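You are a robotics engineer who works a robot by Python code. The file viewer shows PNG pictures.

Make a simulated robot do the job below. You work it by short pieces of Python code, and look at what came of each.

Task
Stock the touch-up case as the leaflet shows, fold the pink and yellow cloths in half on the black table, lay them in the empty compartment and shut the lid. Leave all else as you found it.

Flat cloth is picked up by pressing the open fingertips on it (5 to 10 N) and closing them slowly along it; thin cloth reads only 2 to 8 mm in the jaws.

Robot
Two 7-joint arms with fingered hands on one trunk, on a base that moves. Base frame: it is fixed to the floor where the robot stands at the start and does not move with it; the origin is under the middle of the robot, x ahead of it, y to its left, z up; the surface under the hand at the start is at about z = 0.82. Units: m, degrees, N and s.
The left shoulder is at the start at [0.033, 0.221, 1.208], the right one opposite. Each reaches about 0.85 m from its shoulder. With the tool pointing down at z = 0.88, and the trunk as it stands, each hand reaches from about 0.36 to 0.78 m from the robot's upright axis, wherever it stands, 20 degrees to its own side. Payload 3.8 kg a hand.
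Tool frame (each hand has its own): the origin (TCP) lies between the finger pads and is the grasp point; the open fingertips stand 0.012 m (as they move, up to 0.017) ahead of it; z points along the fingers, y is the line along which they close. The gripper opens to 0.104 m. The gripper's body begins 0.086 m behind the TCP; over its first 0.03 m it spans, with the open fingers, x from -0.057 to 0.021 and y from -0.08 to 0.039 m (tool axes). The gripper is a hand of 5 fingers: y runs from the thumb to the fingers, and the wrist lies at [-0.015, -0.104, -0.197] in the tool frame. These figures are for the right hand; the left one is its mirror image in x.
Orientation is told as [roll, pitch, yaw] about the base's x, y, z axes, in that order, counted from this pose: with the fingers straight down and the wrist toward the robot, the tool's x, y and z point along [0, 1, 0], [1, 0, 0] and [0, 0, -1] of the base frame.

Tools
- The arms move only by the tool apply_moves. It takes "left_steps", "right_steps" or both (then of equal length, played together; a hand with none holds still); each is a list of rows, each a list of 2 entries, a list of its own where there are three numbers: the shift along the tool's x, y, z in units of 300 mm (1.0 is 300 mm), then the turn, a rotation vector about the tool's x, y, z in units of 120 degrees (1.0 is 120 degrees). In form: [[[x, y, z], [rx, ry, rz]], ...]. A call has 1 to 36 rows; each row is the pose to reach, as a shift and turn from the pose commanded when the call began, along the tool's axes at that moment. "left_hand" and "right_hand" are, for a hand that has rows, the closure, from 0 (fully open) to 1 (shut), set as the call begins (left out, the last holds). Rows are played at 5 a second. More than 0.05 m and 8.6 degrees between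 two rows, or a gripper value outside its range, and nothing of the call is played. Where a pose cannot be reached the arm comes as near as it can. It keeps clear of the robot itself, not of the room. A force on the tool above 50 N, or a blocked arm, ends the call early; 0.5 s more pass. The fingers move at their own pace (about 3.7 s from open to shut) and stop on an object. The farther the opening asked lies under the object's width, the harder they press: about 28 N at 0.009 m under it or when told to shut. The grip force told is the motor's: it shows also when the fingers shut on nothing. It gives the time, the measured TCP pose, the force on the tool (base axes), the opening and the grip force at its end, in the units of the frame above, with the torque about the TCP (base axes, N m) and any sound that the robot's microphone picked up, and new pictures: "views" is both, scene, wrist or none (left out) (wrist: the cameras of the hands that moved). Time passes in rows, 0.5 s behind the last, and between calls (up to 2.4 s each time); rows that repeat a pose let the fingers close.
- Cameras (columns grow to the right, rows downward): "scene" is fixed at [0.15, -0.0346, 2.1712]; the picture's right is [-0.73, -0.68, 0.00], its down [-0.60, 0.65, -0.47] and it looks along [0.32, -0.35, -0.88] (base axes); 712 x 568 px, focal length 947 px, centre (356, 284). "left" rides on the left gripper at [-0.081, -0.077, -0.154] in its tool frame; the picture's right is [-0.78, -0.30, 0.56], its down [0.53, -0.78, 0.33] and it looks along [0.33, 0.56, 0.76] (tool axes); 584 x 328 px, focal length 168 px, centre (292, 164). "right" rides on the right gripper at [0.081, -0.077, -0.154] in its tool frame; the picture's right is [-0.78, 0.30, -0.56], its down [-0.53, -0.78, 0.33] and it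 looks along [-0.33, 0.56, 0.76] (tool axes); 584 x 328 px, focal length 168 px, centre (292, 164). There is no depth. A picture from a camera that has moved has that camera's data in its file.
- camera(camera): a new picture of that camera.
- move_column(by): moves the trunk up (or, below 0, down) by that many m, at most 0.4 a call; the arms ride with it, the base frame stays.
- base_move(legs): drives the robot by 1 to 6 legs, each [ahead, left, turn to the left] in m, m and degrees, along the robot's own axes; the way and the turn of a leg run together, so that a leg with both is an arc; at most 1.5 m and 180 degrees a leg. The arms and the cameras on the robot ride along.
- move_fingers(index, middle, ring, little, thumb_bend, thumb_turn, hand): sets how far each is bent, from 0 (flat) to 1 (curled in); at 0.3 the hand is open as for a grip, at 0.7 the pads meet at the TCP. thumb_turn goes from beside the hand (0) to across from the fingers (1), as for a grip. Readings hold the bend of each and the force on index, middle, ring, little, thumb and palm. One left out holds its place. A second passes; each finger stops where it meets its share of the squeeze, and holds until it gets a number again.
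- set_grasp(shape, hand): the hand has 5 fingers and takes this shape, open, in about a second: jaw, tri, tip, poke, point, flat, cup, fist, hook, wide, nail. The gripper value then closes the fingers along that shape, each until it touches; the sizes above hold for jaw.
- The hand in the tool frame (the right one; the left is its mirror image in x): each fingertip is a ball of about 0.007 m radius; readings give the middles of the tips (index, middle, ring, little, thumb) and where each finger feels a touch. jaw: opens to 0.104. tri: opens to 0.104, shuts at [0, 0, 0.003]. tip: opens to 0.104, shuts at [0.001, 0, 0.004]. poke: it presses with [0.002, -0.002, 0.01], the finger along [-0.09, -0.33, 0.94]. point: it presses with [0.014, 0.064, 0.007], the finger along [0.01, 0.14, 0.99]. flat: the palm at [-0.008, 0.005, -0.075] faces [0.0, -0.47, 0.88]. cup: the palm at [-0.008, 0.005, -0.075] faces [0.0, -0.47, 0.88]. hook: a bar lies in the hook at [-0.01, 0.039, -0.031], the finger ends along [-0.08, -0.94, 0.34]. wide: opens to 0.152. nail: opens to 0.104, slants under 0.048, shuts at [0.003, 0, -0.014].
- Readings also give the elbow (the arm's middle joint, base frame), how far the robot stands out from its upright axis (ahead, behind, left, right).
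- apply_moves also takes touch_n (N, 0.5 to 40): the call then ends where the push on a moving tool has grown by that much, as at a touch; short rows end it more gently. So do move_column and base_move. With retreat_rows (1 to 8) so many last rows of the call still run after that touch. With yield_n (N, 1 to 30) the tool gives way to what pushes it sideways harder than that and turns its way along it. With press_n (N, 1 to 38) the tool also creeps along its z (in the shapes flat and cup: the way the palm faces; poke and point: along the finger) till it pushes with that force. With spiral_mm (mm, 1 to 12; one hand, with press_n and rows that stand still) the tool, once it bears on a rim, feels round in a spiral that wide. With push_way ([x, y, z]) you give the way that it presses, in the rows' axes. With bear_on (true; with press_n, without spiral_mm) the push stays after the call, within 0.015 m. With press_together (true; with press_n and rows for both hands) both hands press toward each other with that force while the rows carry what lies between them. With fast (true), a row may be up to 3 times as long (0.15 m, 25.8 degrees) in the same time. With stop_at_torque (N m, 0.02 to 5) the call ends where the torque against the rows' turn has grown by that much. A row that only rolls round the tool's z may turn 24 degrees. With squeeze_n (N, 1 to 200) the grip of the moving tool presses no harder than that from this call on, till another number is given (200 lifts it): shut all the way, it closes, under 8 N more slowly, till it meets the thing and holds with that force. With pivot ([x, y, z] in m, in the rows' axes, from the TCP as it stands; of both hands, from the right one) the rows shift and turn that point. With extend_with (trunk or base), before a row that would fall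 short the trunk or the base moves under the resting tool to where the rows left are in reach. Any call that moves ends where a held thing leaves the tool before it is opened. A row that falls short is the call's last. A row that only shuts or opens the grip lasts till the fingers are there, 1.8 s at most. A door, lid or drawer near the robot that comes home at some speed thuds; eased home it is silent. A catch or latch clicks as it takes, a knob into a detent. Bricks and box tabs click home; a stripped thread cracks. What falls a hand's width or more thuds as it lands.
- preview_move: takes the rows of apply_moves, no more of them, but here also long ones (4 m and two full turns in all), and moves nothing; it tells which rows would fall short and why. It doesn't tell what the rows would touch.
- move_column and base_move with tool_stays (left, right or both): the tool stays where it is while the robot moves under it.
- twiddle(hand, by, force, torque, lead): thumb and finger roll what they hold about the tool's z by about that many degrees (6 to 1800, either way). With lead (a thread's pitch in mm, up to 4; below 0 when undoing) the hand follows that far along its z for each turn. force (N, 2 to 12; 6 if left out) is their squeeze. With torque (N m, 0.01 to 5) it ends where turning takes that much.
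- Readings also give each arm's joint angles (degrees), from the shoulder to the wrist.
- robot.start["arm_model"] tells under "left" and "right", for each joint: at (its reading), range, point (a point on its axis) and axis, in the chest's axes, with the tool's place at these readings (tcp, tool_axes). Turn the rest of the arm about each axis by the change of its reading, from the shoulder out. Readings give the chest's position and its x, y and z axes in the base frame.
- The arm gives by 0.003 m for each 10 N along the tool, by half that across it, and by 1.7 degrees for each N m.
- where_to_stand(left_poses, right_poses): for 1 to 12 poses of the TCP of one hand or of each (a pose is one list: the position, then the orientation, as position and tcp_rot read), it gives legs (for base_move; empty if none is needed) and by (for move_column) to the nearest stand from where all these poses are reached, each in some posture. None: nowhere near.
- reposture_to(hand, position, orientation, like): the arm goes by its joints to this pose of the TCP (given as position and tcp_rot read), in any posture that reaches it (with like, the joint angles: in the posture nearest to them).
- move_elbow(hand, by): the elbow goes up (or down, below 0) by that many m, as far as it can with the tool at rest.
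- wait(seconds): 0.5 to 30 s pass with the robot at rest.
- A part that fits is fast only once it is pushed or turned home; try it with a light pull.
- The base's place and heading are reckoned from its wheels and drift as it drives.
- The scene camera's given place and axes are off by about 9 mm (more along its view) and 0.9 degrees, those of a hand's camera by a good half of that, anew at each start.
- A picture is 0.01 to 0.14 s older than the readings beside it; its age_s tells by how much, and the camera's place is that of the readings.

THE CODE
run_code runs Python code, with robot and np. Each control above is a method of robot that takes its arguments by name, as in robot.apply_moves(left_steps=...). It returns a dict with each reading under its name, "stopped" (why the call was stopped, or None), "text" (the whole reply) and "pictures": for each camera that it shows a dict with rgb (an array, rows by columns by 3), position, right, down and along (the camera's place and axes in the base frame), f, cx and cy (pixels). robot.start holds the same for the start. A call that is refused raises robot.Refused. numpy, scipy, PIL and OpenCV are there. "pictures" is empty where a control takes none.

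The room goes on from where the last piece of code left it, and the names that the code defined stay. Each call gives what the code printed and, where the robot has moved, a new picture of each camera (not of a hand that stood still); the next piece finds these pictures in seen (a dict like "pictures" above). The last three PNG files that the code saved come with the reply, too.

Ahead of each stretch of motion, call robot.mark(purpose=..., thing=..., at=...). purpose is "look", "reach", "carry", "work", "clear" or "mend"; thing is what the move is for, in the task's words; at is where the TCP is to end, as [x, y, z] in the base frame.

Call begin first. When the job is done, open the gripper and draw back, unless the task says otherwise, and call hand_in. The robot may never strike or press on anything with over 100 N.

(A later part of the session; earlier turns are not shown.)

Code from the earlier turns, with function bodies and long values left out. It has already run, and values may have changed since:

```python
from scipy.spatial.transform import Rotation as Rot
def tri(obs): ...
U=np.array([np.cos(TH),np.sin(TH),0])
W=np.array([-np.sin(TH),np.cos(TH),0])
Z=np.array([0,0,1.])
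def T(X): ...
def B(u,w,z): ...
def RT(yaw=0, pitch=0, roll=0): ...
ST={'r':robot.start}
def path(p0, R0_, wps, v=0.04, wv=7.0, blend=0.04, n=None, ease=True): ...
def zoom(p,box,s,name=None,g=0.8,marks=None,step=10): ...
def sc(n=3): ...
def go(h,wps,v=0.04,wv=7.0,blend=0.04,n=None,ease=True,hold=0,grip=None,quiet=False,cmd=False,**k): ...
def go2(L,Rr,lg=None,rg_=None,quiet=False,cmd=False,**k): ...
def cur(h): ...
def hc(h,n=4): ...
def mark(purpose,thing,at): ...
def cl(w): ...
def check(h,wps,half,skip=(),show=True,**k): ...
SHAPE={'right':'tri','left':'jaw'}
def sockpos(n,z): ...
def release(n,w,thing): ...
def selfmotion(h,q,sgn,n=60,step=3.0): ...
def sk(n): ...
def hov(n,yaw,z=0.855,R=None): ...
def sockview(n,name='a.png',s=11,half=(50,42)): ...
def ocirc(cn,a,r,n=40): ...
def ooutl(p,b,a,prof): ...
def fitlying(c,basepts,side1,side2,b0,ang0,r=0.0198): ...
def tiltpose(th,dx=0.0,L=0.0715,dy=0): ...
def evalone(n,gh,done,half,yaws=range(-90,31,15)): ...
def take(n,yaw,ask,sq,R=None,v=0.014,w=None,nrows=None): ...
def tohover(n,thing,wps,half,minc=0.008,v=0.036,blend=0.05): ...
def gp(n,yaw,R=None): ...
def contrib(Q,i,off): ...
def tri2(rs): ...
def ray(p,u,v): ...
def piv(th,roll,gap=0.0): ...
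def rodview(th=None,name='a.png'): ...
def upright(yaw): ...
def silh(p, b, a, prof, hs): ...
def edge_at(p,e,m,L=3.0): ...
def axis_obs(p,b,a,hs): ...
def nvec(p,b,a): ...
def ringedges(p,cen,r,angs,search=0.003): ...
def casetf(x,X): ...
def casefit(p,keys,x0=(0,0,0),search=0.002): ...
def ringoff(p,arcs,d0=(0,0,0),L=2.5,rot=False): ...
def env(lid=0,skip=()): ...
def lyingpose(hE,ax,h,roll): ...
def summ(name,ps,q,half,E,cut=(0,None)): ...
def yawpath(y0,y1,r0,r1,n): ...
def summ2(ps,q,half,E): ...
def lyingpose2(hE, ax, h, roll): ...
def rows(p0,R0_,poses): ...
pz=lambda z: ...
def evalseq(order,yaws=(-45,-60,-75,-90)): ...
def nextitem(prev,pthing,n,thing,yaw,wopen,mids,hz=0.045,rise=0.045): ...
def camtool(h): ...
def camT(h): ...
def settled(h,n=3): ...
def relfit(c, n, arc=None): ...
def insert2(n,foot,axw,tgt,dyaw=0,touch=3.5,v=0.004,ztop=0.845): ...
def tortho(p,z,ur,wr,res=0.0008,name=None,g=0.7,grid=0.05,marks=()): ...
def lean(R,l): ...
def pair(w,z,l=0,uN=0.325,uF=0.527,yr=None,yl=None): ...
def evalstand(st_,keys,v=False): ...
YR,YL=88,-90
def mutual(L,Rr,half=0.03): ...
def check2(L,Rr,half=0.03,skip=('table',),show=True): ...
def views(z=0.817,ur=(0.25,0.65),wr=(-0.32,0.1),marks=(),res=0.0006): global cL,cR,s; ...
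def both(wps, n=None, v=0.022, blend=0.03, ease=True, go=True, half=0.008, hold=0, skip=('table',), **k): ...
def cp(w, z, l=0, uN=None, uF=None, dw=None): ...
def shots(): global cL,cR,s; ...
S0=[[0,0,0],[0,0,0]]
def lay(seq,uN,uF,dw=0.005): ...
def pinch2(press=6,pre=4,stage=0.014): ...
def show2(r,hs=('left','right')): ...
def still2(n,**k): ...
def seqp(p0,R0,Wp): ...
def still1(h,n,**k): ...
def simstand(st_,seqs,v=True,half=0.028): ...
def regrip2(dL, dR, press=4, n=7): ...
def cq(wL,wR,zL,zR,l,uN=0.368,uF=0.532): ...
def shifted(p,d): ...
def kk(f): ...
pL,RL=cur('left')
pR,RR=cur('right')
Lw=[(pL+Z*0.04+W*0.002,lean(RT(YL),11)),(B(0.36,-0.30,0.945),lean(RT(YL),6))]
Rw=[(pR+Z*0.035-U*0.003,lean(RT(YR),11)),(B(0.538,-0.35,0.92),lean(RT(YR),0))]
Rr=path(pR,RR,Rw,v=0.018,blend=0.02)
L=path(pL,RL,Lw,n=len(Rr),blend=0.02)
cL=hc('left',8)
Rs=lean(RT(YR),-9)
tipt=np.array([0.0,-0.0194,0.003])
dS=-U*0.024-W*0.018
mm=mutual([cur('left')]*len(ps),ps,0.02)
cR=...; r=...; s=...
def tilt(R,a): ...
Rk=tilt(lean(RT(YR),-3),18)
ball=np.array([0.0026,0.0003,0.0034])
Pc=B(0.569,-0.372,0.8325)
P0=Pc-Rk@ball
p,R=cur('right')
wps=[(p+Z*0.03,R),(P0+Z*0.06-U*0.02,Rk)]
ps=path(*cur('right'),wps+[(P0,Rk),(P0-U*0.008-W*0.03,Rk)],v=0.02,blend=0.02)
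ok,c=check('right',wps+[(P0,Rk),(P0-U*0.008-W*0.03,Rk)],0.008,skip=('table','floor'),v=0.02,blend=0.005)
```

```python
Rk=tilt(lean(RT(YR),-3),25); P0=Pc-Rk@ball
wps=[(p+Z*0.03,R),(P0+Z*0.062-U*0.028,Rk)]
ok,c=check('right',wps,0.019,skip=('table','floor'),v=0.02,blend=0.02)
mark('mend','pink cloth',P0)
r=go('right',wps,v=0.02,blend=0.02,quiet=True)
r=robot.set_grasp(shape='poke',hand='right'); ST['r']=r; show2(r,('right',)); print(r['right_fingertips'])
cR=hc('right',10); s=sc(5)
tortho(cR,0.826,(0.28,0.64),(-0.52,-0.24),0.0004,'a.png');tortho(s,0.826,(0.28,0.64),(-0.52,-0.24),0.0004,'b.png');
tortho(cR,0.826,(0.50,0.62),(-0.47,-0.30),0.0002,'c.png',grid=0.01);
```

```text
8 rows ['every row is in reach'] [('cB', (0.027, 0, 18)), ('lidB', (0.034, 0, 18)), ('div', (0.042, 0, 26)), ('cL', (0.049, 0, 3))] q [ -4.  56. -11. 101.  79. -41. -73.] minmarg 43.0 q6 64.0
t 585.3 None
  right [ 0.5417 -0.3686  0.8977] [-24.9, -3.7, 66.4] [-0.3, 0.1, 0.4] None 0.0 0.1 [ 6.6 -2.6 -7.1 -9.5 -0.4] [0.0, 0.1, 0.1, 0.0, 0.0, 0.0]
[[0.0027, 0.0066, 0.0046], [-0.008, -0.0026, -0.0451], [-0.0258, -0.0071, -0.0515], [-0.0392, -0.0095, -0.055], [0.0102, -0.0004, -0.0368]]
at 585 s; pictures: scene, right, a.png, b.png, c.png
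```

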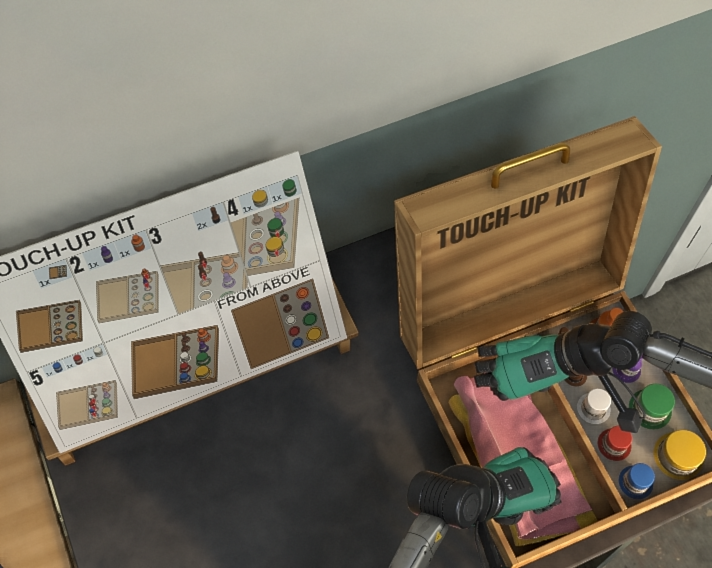

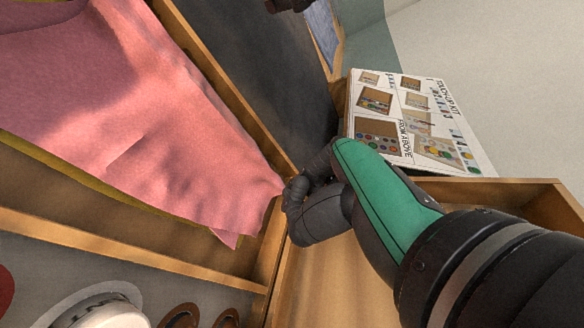

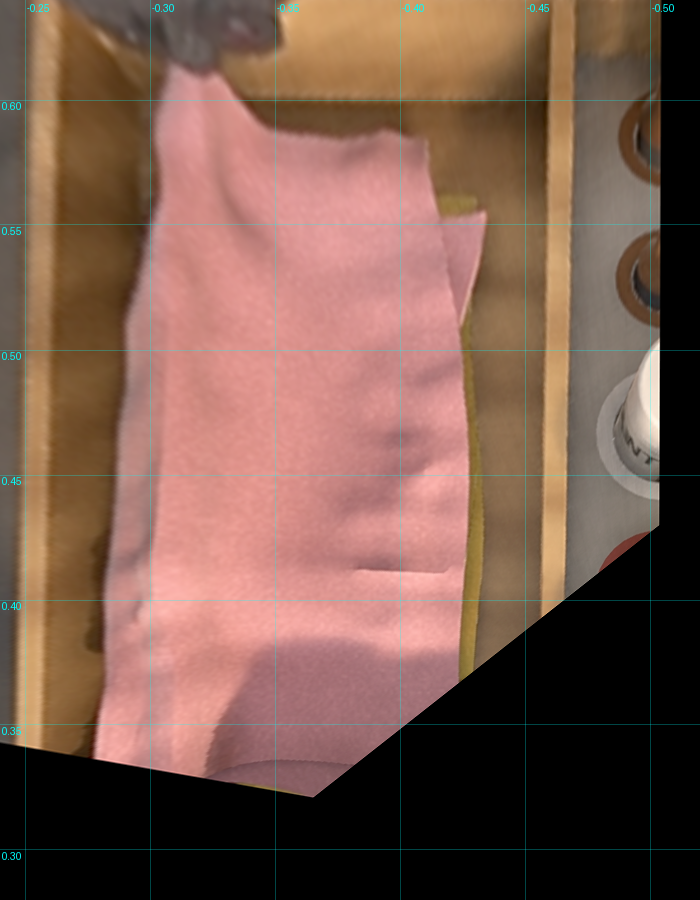

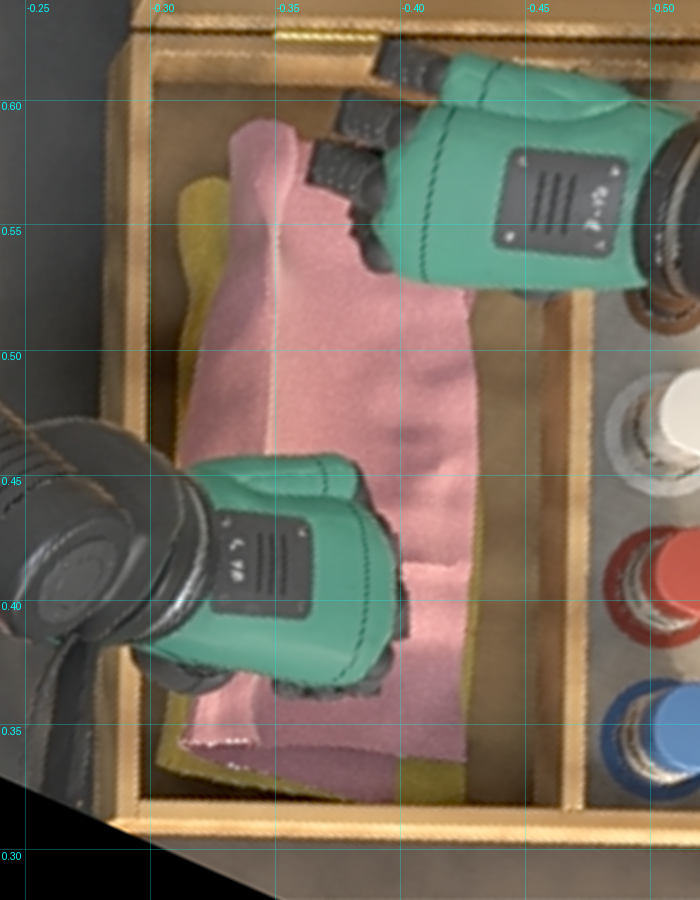

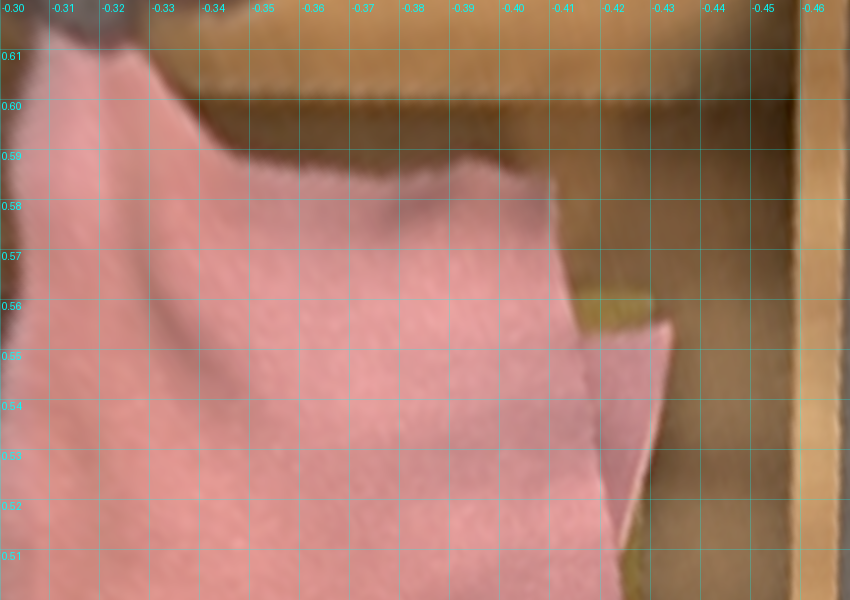

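```python
ball=np.array([0.0027,0.0066,0.0046])
Pc=B(0.576,-0.372,0.8345); P0=Pc-Rk@ball
r=go('right',[(P0+Z*0.022-U*0.004,Rk),(P0,Rk)],v=0.014,blend=0.015,quiet=True); show2(r,('right',))
down=(Rk.T@np.array([0,0,-1.0])).round(4).tolist()
r=still1('right',5,press_n=2.5,push_way=down)
p,R=cur('right'); print('ball',T(p+R@np.array(r['right_fingertips'][0])))
cR=hc('right',8); tortho(cR,0.826,(0.48,0.62),(-0.47,-0.30),0.0002,'a.png',grid=0.01)
dS=-U*0.005-W*0.027
r=robot.apply_moves(right_steps=rows(p,R,[(p+dS*k,R) for k in (0.15,0.33,0.5)])); ST['r']=r; show2(r,('right',))
cR=hc('right',8); s=sc()
tortho(cR,0.826,(0.48,0.62),(-0.47,-0.30),0.0002,'b.png',grid=0.01);tortho(s,0.826,(0.28,0.64),(-0.52,-0.24),0.0004,'c.png');
```

```text
t 587.3 None
  right [ 0.5757 -0.3758  0.8391] [-24.9, -3.6, 66.4] [0.3, 0.1, 0.8] None 0.0 0.1 [-0.2 -4.  -6.8 -8.2 -3.5] [0.1, 0.1, 0.0, 0.0, 0.0, 0.0]
t 588.6 None
  right [ 0.5759 -0.376   0.8366] [-24.9, -3.6, 66.4] [-0.3, 0.1, 1.1] [-0.03, 0.14, 0.78] 0.0 0.0 [-0.2 -4.  -6.8 -8.2 -3.5] [0.0, 0.0, 0.1, 0.0, 0.0, 0.0]
ball [ 0.5756 -0.3795  0.8337]
t 589.5 None
  right [ 0.5733 -0.3887  0.837 ] [-24.9, -3.7, 66.4] [0.0, 0.2, 0.8] None 0.0 0.0 [-0.2 -4.  -6.8 -8.2 -3.5] [0.0, 0.0, 0.0, 0.1, 0.0, 0.0]
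at 590 s; pictures: scene, right, a.png, b.png, c.png
```

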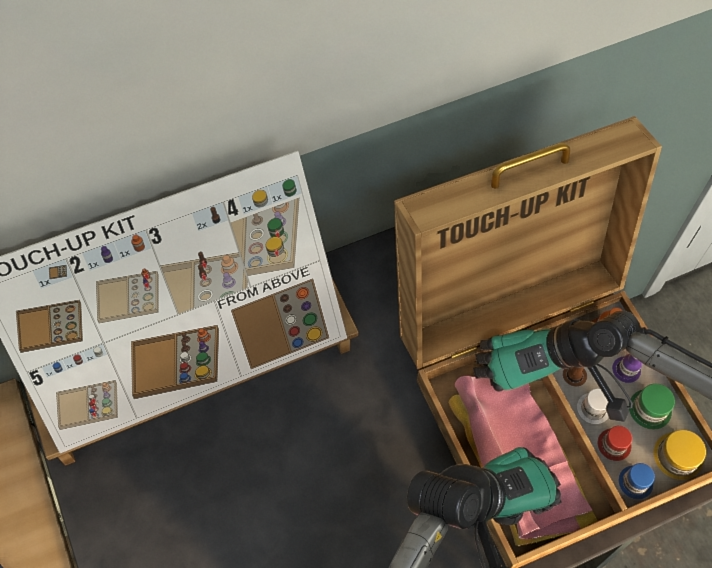

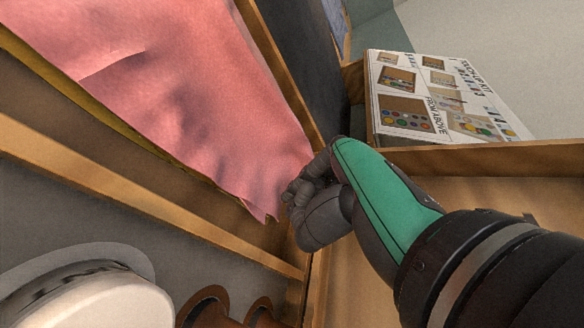

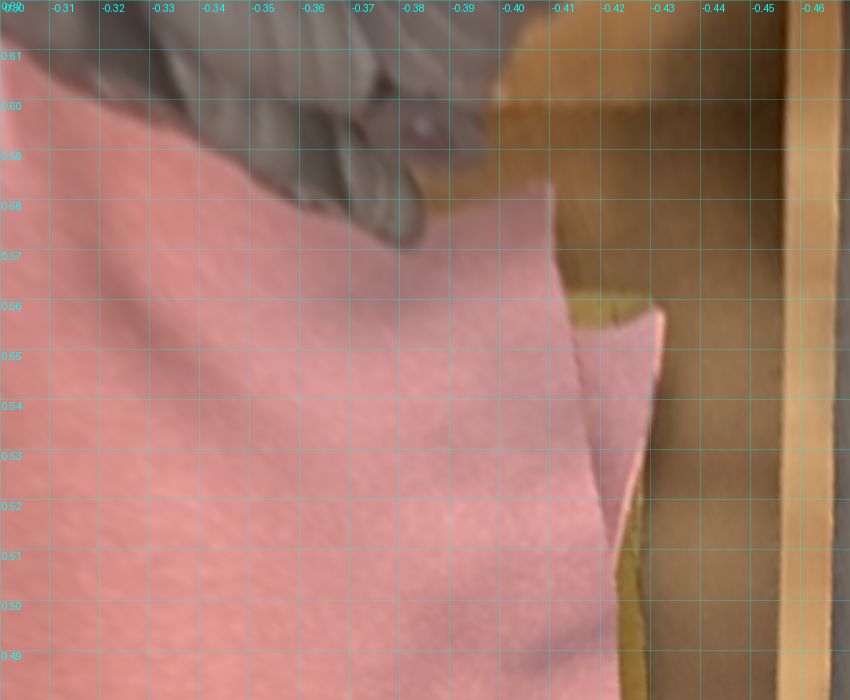

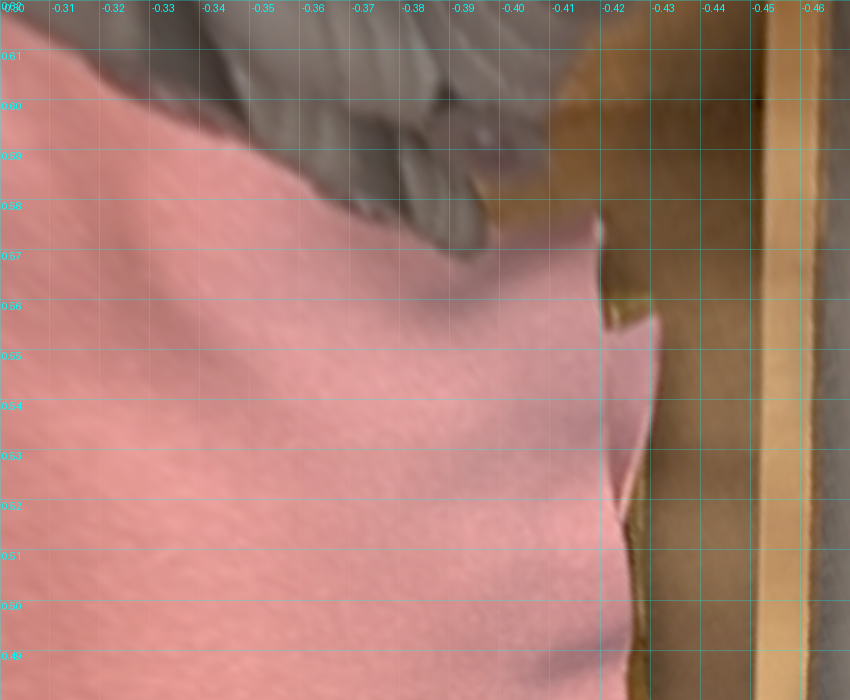

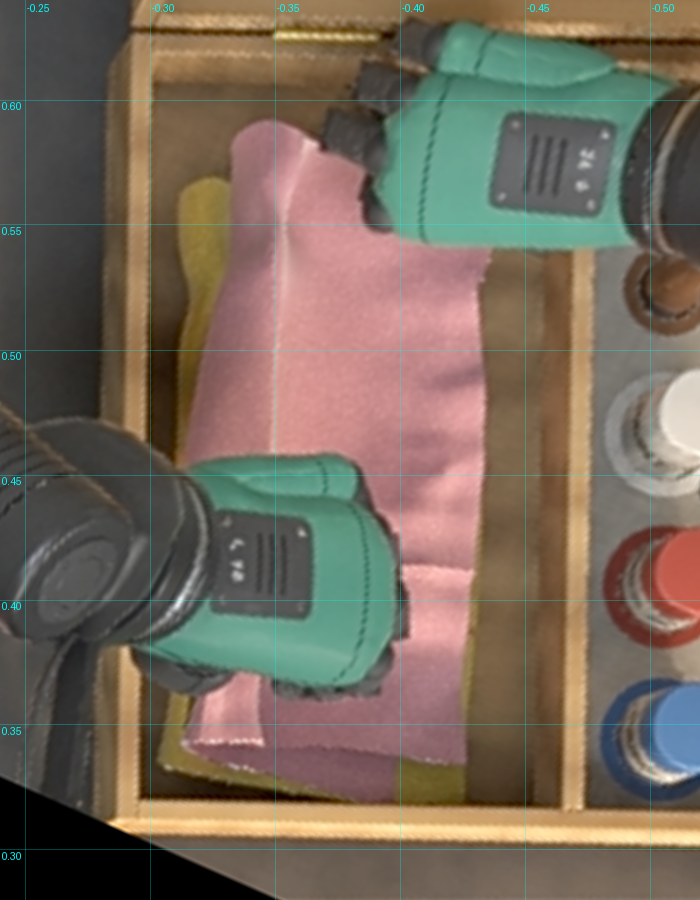

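```python
p,R=cur('right'); dS=-U*0.008-W*0.016
ps=[(p-Z*0.0015,R)]+[(p+dS*k-Z*0.0015,R) for k in (0.3,0.65,1.0)]
r=robot.apply_moves(right_steps=rows(p,R,ps)); ST['r']=r; show2(r,('right',))
cR=hc('right',8)
tortho(cR,0.826,(0.48,0.62),(-0.47,-0.30),0.0002,'a.png',grid=0.01)
p,R=cur('right')
r=go('right',[(p+Z*0.03,R),(p+Z*0.075-U*0.03,R)],v=0.02,blend=0.015,quiet=True); show2(r,('right',))
cR=hc('right',8); s=sc(5)
tortho(cR,0.826,(0.28,0.64),(-0.52,-0.24),0.0004,'b.png');tortho(s,0.826,(0.28,0.64),(-0.52,-0.24),0.0004,'c.png');
```

```text
t 590.6 None
  right [ 0.5653 -0.4048  0.8361] [-24.9, -3.6, 66.4] [0.4, 0.4, 1.3] None 0.0 0.0 [-0.2 -4.  -6.8 -8.2 -3.5] [0.0, 0.1, 0.0, 0.0, 0.0, 0.1]
t 592.4 None
  right [ 0.5357 -0.4049  0.9108] [-24.9, -3.7, 66.2] [0.0, -0.1, 0.7] None 0.0 0.1 [-0.2 -4.  -6.8 -8.2 -3.5] [0.0, 0.0, 0.0, 0.0, 0.1, 0.1]
at 592 s; pictures: scene, right, a.png, b.png, c.png
```

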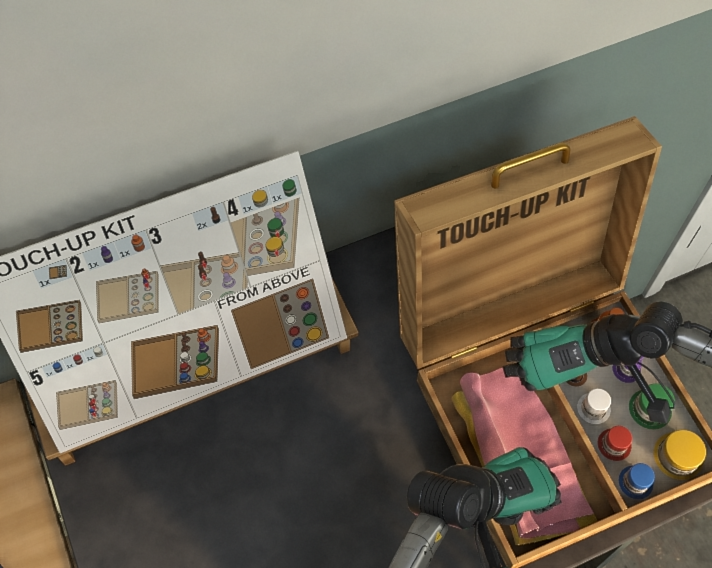

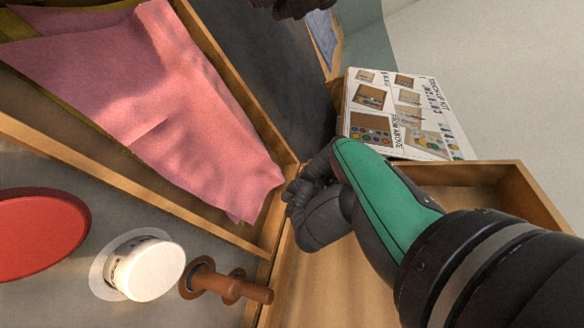

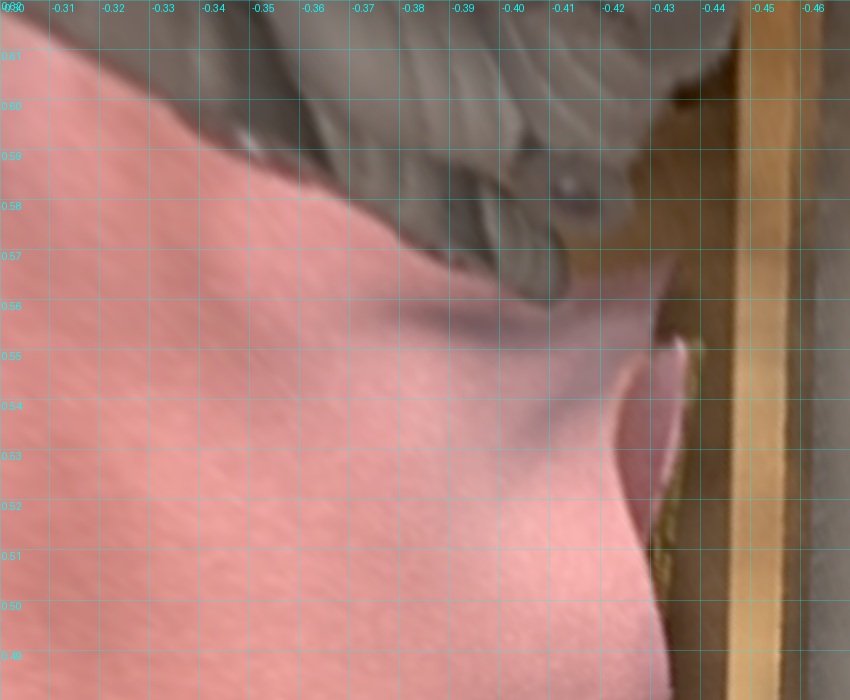

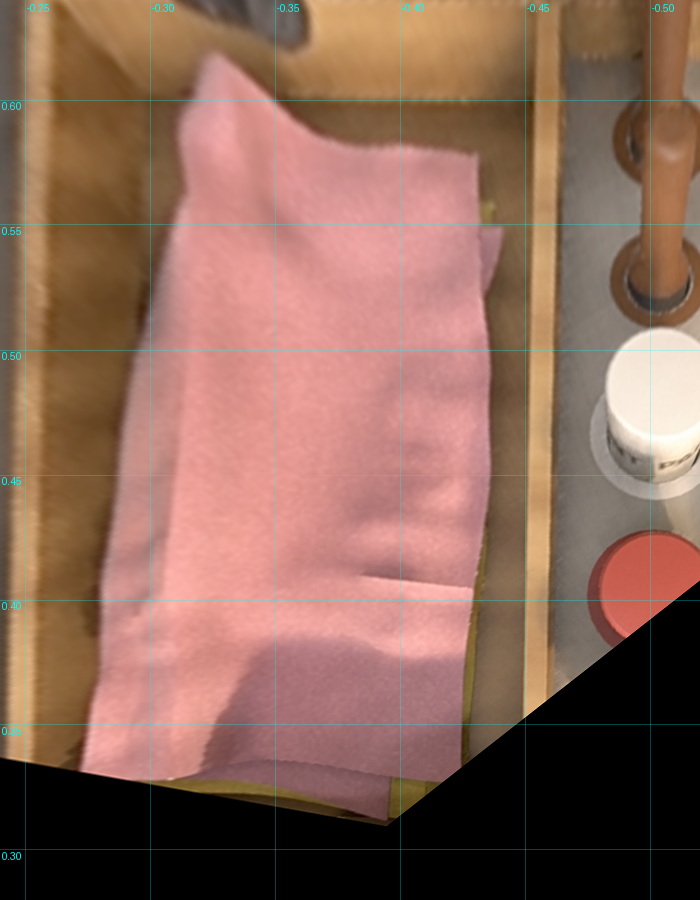

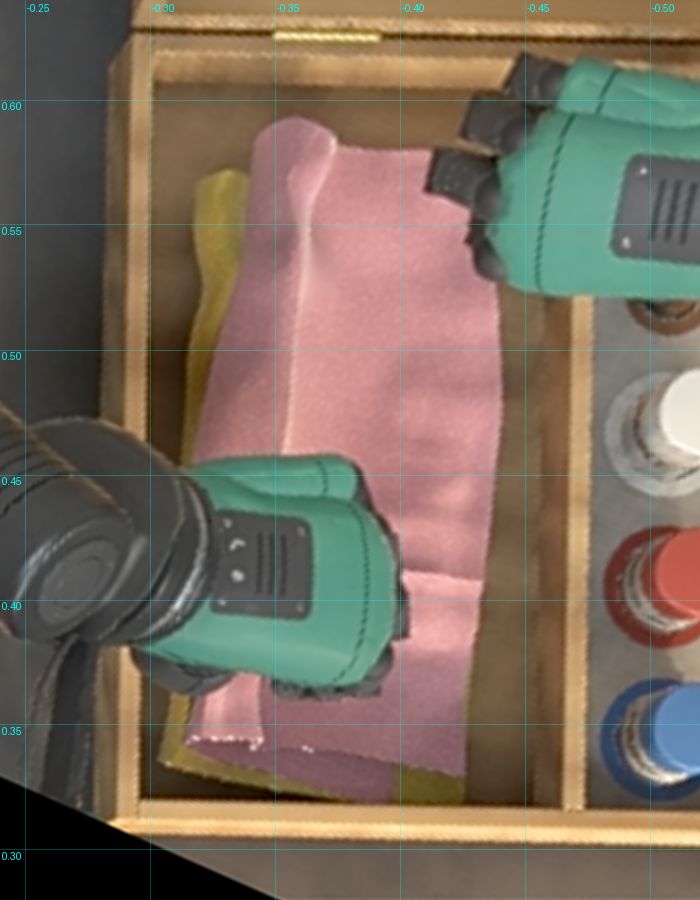

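```python
cL=hc('left',16); cR=hc('right',10); s=sc(10)
zoom(cL,(290,150,360,230),12,'a.png',g=0.5,step=10); zoom(s,(495,490,605,555),10,'b.png',g=0.7,step=10); zoom(cR,(0,0,320,250),3.5,'c.png',g=0.8,step=20)
print(T(cL['position']),T(cR['position']))
```

```text
[ 0.2754 -0.2093  1.0929] [ 0.3907 -0.4904  1.016 ]
at 592 s; pictures: a.png, b.png, c.png
```

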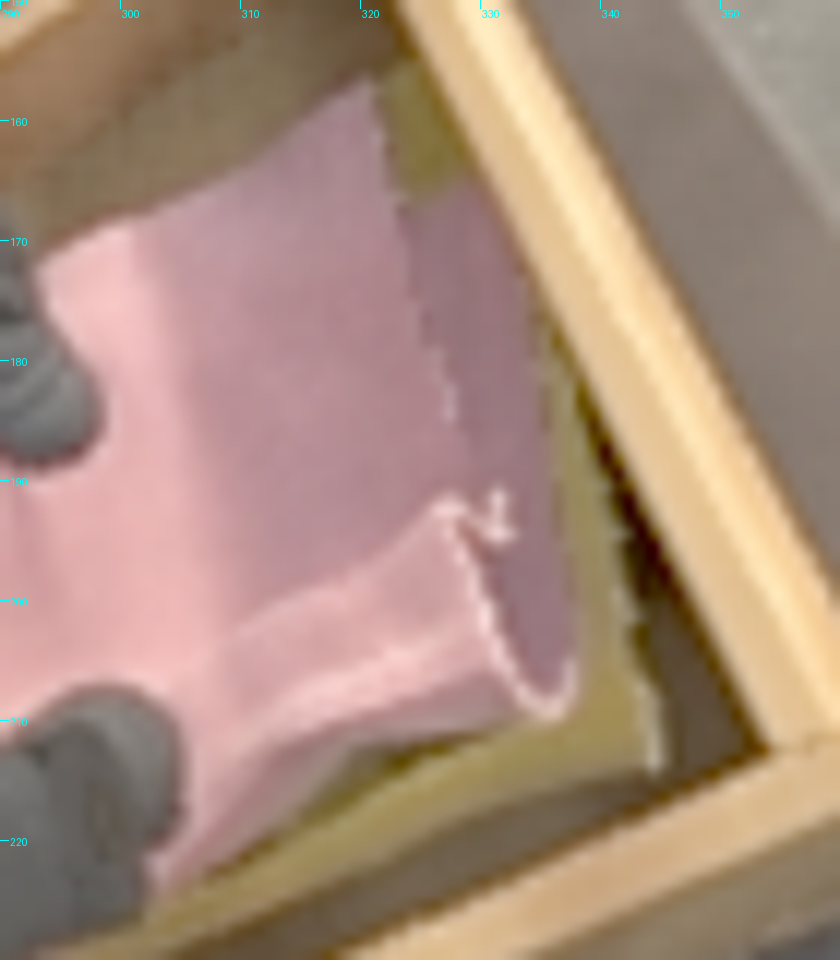

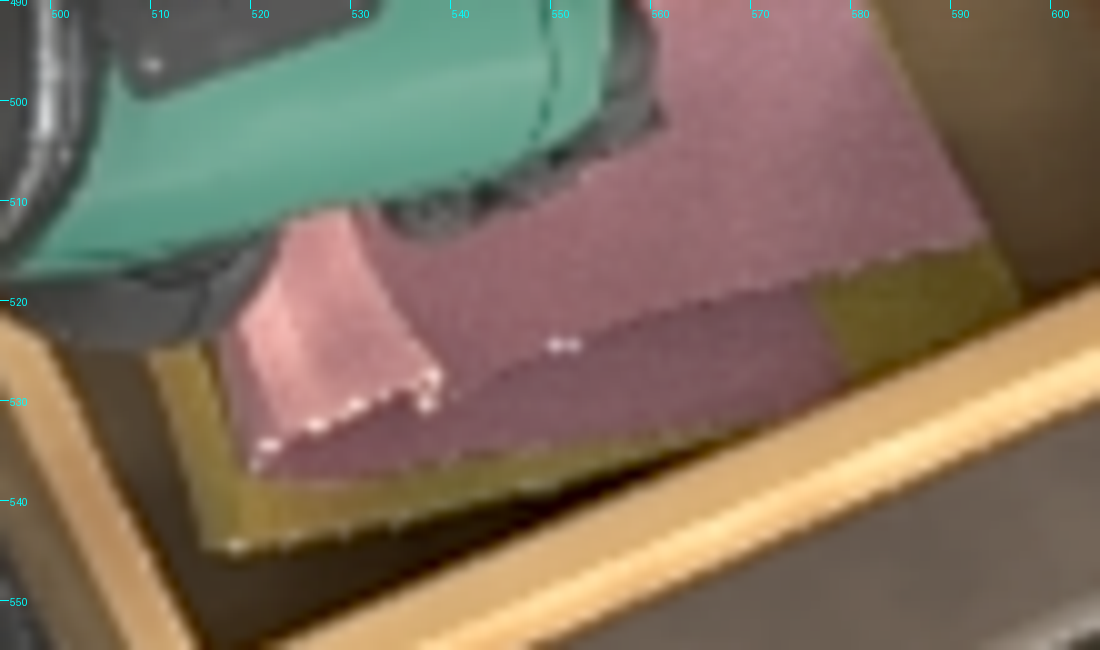

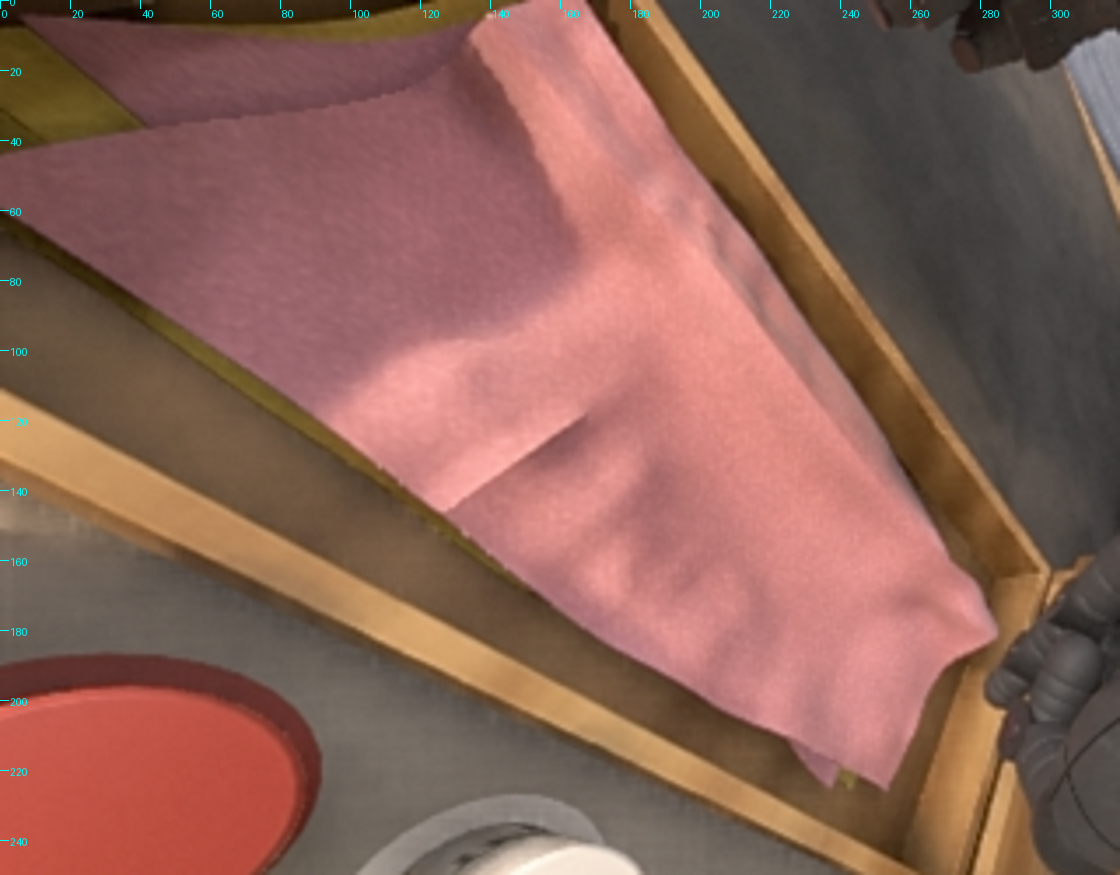

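```python
cLs=shifted(cL,-U*0.004-W*0.007-Z*0.002); cRs=shifted(cR,-U*0.002+W*0.001-Z*0.002)
pp={'apexR':((327.5,191.5),(539,527.5),(135,7)),'footR':((332,194.5),(537.7,530.5),None),'left':((336,209.5),(520.5,536.5),None),'ycorner':((344.7,214),(515.5,545),None),'P2c':((321,156),(594,514),None),'P2xP1':((323.5,167),(575.5,518.5),(41,36))}
for k_,(a,b,c_) in pp.items():
    X,e=tri([(cLs,*a),(s,*b)]); print(k_,T(X),e)
    if c_: X,e=tri([(cLs,*a),(s,*b),(cRs,*c_)]); print('   3',T(X),e)
X,e=tri([(cRs,284.5,181),(s,478,381)]); print('far tube',T(X),e)
tortho(s,0.85,(0.28,0.64),(-0.52,-0.24),0.0004,'a.png');tortho(cRs,0.85,(0.28,0.64),(-0.52,-0.24),0.0004,'b.png');tortho(cLs,0.85,(0.28,0.64),(-0.52,-0.24),0.0004,'c.png',g=0.55);
```

```text
apexR [ 0.3395 -0.3373  0.8539] [array([-0.2,  0.4]), array([0.4, 0.3])]
   3 [ 0.3386 -0.3386  0.8519] [array([ 0.5, -0.2]), array([1.3, 0.8]), array([4.2, 3.1])]
footR [ 0.3396 -0.3388  0.8344] [array([-0. ,  0.1]), array([0.1, 0.1])]
left [ 0.341  -0.31    0.8441] [array([ 0. , -0.2]), array([-0.2, -0. ])]
ycorner [ 0.3345 -0.3009  0.8348] [array([-0. ,  0.2]), array([0.2, 0.1])]
P2c [ 0.3286 -0.4248  0.8281] [array([-0.1,  0.1]), array([0.1, 0.1])]
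P2xP1 [ 0.333  -0.3964  0.8321] [array([-0.1,  0.1]), array([0.2, 0.2])]
   3 [ 0.3319 -0.3977  0.8308] [array([ 0.4, -0.5]), array([1.2, 0.7]), array([8. , 3.7])]
far tube [ 0.5656 -0.3585  0.8631] [array([-0.7, -1.1]), array([ 0.3, -1.4])]
at 592 s; pictures: a.png, b.png, c.png
```

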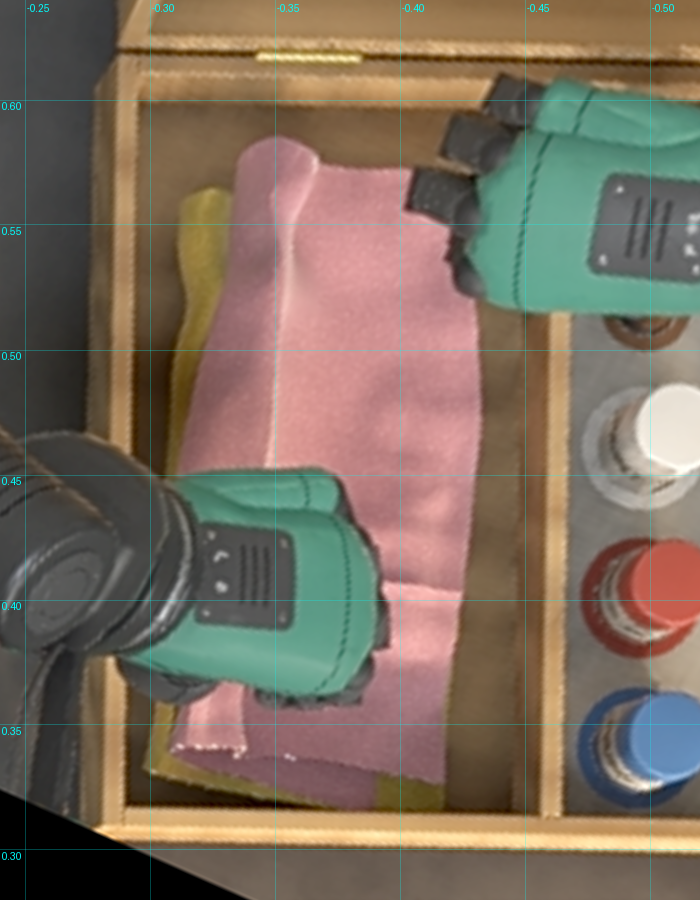

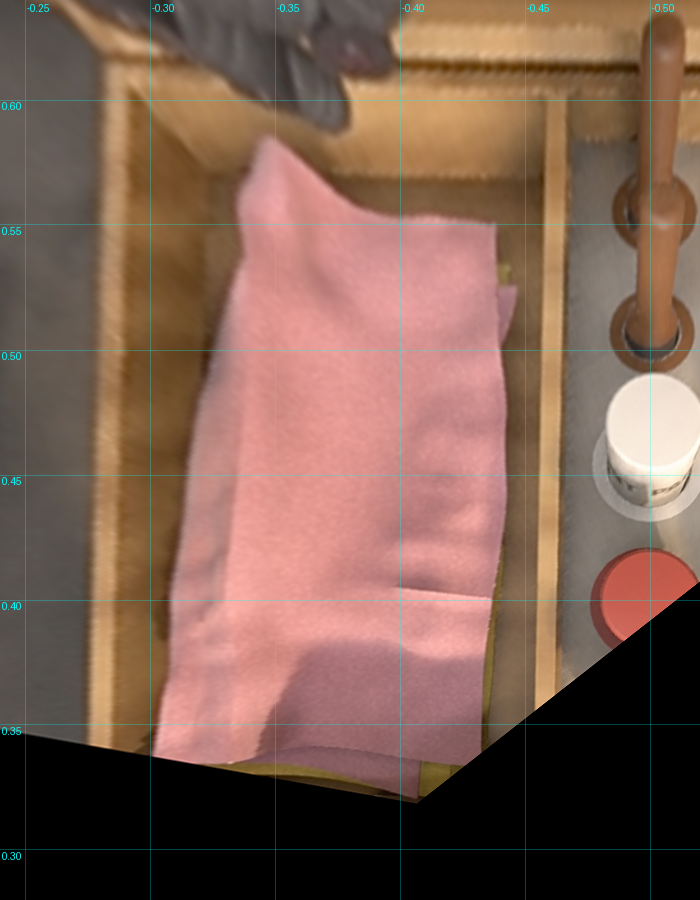

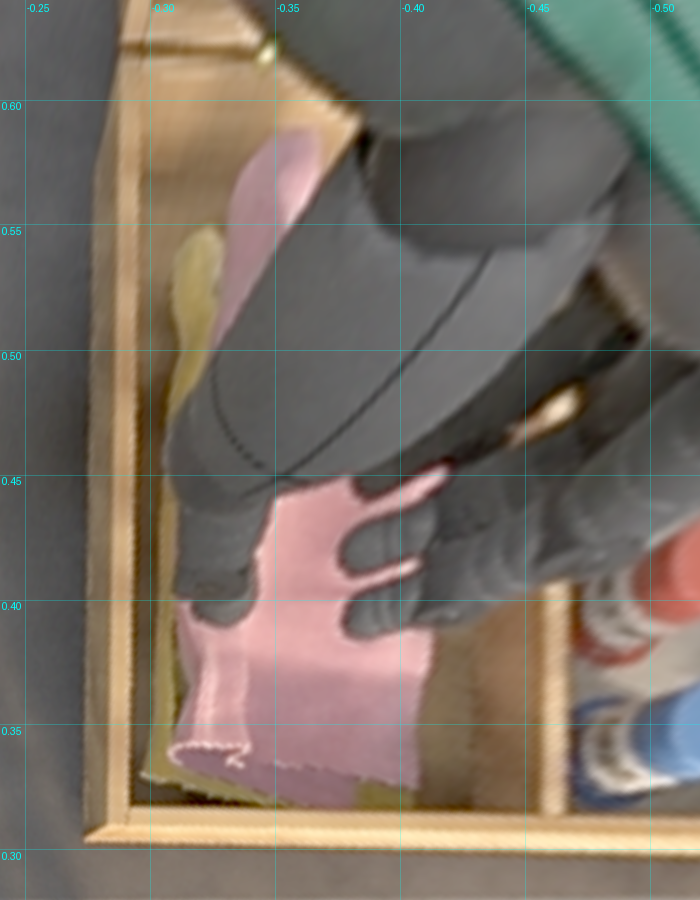

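```python
Rs=lean(RT(YL),8); tipt=np.array([0.0,-0.0181,0.003])
Pc=B(0.376,-0.366,0.8395); P0=Pc-Rs@tipt; print(T(P0))
dS=U*0.003-W*0.020
wps=[(P0+Z*0.04+W*0.008,Rs),(P0,Rs)]
ok,c=check('left',wps+[(P0+dS-Z*0.004,Rs)],0.019,skip=('table','floor'),v=0.02,blend=0.005)
ps=path(*cur('left'),wps+[(P0+dS,Rs)],v=0.02,blend=0.02); mm=mutual(ps,[cur('right')]*len(ps),0.02); print(mm)
if ok and mm[0]>0.015 and c[0][1][0]>0.008:
    mark('mend','pink cloth',P0+dS)
    r=go('left',wps,v=0.022,blend=0.03,quiet=True)
    r=still1('left',5,press_n=2.0)
    p,R=cur('left')
    ps=[(p+dS*k,R) for k in (0.2,0.5,0.8,1.0)]+[(p+dS+Z*0.008,R)]
    ps+=path(p+dS+Z*0.008,R,[(p+dS+Z*0.04,R),(B(0.372,-0.338,0.892),lean(RT(YL),2))],v=0.02,blend=0.02)
    r=robot.apply_moves(left_steps=rows(p,R,ps)); ST['r']=r; show2(r,('left',))
    cL=hc('left',12); cR=hc('right',8); s=sc(6)
    zoom(cL,(270,120,370,230),9,'a.png',g=0.5,step=10); tortho(cR,0.826,(0.28,0.64),(-0.52,-0.24),0.0004,'b.png');tortho(s,0.826,(0.28,0.64),(-0.52,-0.24),0.0004,'c.png');
```

```text
[ 0.376  -0.3835  0.845 ]
10 rows ['every row is in reach'] [('div', (0.022, 9, 1)), ('foam', (0.032, 9, 1)), ('red', (0.034, 9, 15)), ('blue', (0.039, 9, 3))] q [ 52. -17. -93.  46. -80.  45. 112.] minmarg 6.0 q6 53.0
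(0.051, 5)
t 596.0 None
  left [ 0.3761 -0.38    0.8426] [-0.1, -8.0, -112.7] [0.4, 1.2, 2.6] [0.22, 0.63, 0.76] 0.0211 0.1 [ 17.4  16.7  17.5  18.9 -18.1] [0.0, 0.1, 0.0, 0.0, 0.0, 0.0]
t 598.8 None
  left [ 0.3711 -0.3353  0.8913] [-0.1, -2.3, -113.0] [0.3, 0.2, -0.1] None 0.0201 0.0 [ 17.4  16.7  17.5  18.9 -18.1] [0.0, 0.0, 0.0, 0.1, 0.0, 0.0]
at 599 s; pictures: scene, left, a.png, b.png, c.png
```

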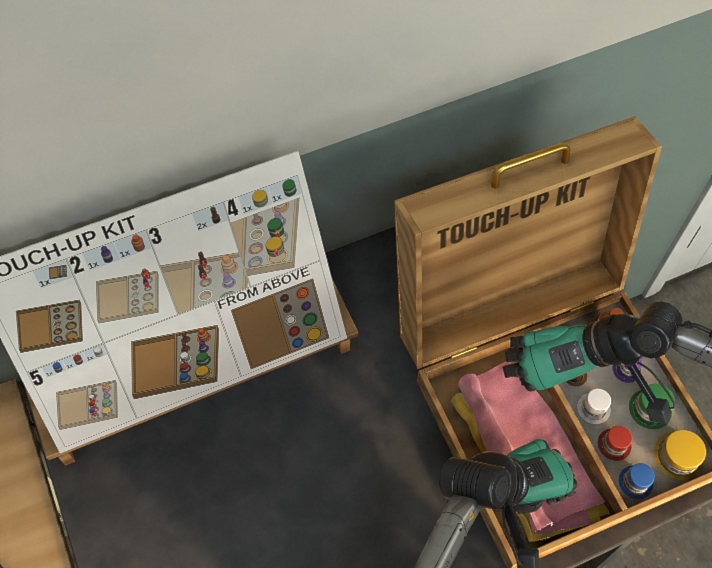

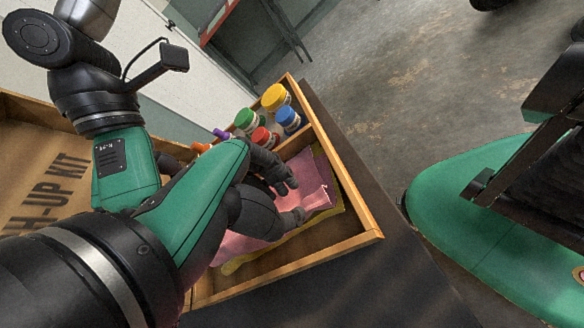

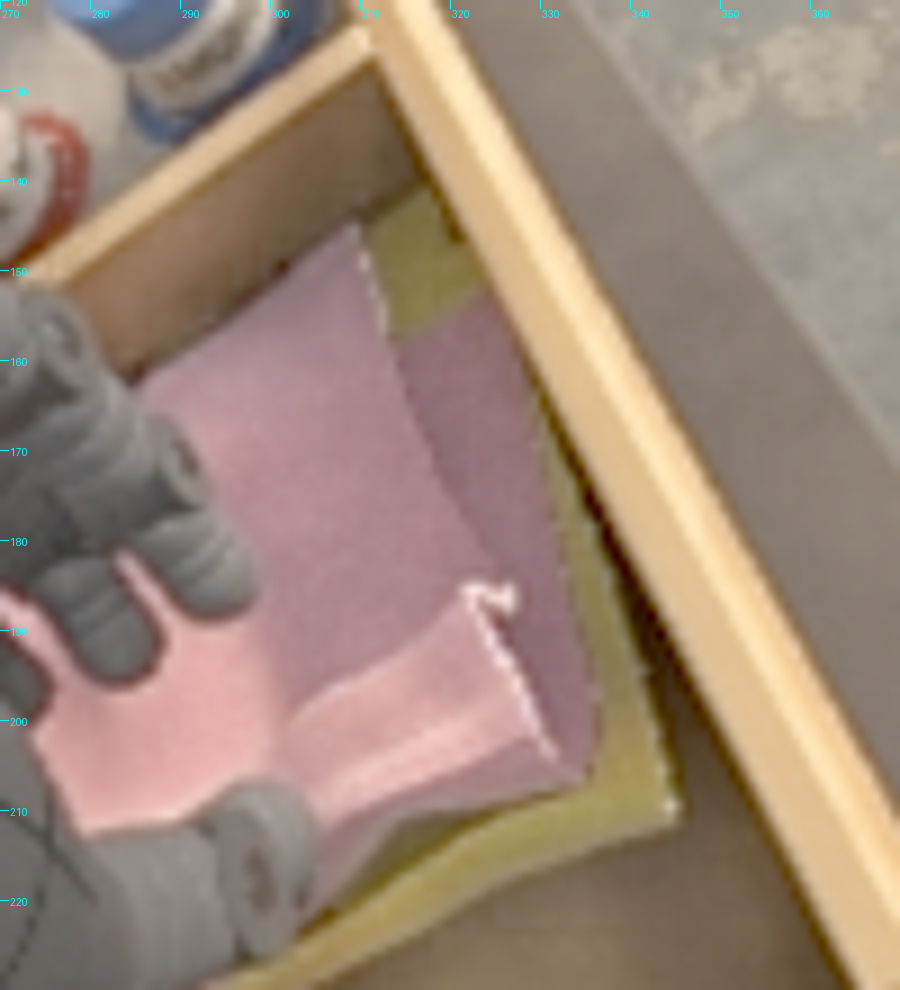

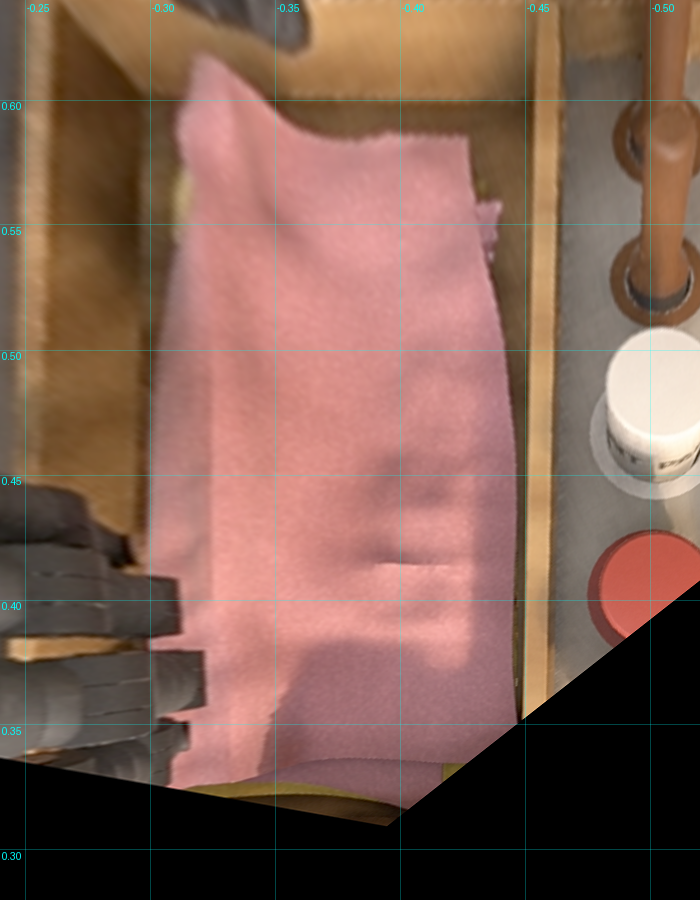

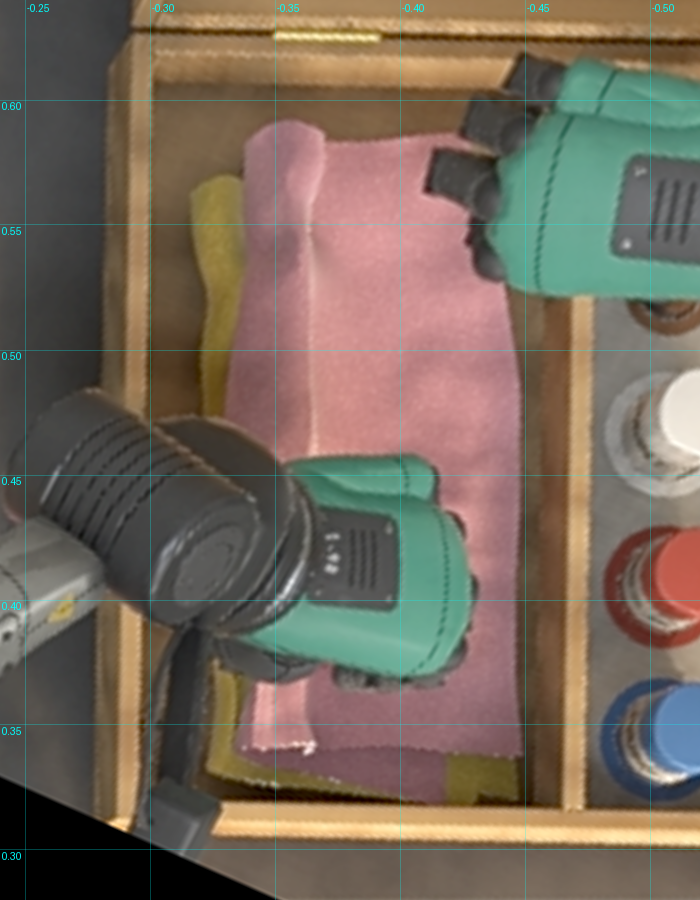

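```python
Pp=B(0.367,-0.340,0.853); Rp=lean(RT(YL),0)
mark('mend','pink cloth',Pp)
r=go('left',[(Pp+Z*0.02,Rp),(Pp,Rp)],n=6,blend=0.01,grip=cl(0.036),quiet=True); show2(r,('left',))
cL=hc('left',8); zoom(cL,(260,150,360,240),10,'a.png',g=0.5,step=10)
r=still1('left',2,left_hand=1.0)
cL=hc('left',8); zoom(cL,(260,150,360,240),10,'b.png',g=0.5,step=10); s=sc(5); tortho(s,0.826,(0.28,0.64),(-0.52,-0.24),0.0004,'c.png');
```

```text
t 600.3 None
  left [ 0.3669 -0.3363  0.8527] [0.0, 0.2, -113.0] [0.1, 0.6, 0.3] None 0.0357 0.1 [ 24.4  24.2  24.8  27.6 -27.1] [0.0, 0.0, 0.0, 0.1, 0.0, 0.0]
t 602.8 None
  left [ 0.367  -0.3362  0.853 ] [0.0, 0.2, -112.9] [0.2, 0.4, 0.5] [0.15, 0.53, 0.3] 0.0 28.2 [ 7.5 -0.3  0.1  2.  -6.7] [0.0, 0.1, 0.0, 0.0, 0.1, 0.0]
at 603 s; pictures: scene, left, a.png, b.png, c.png
```

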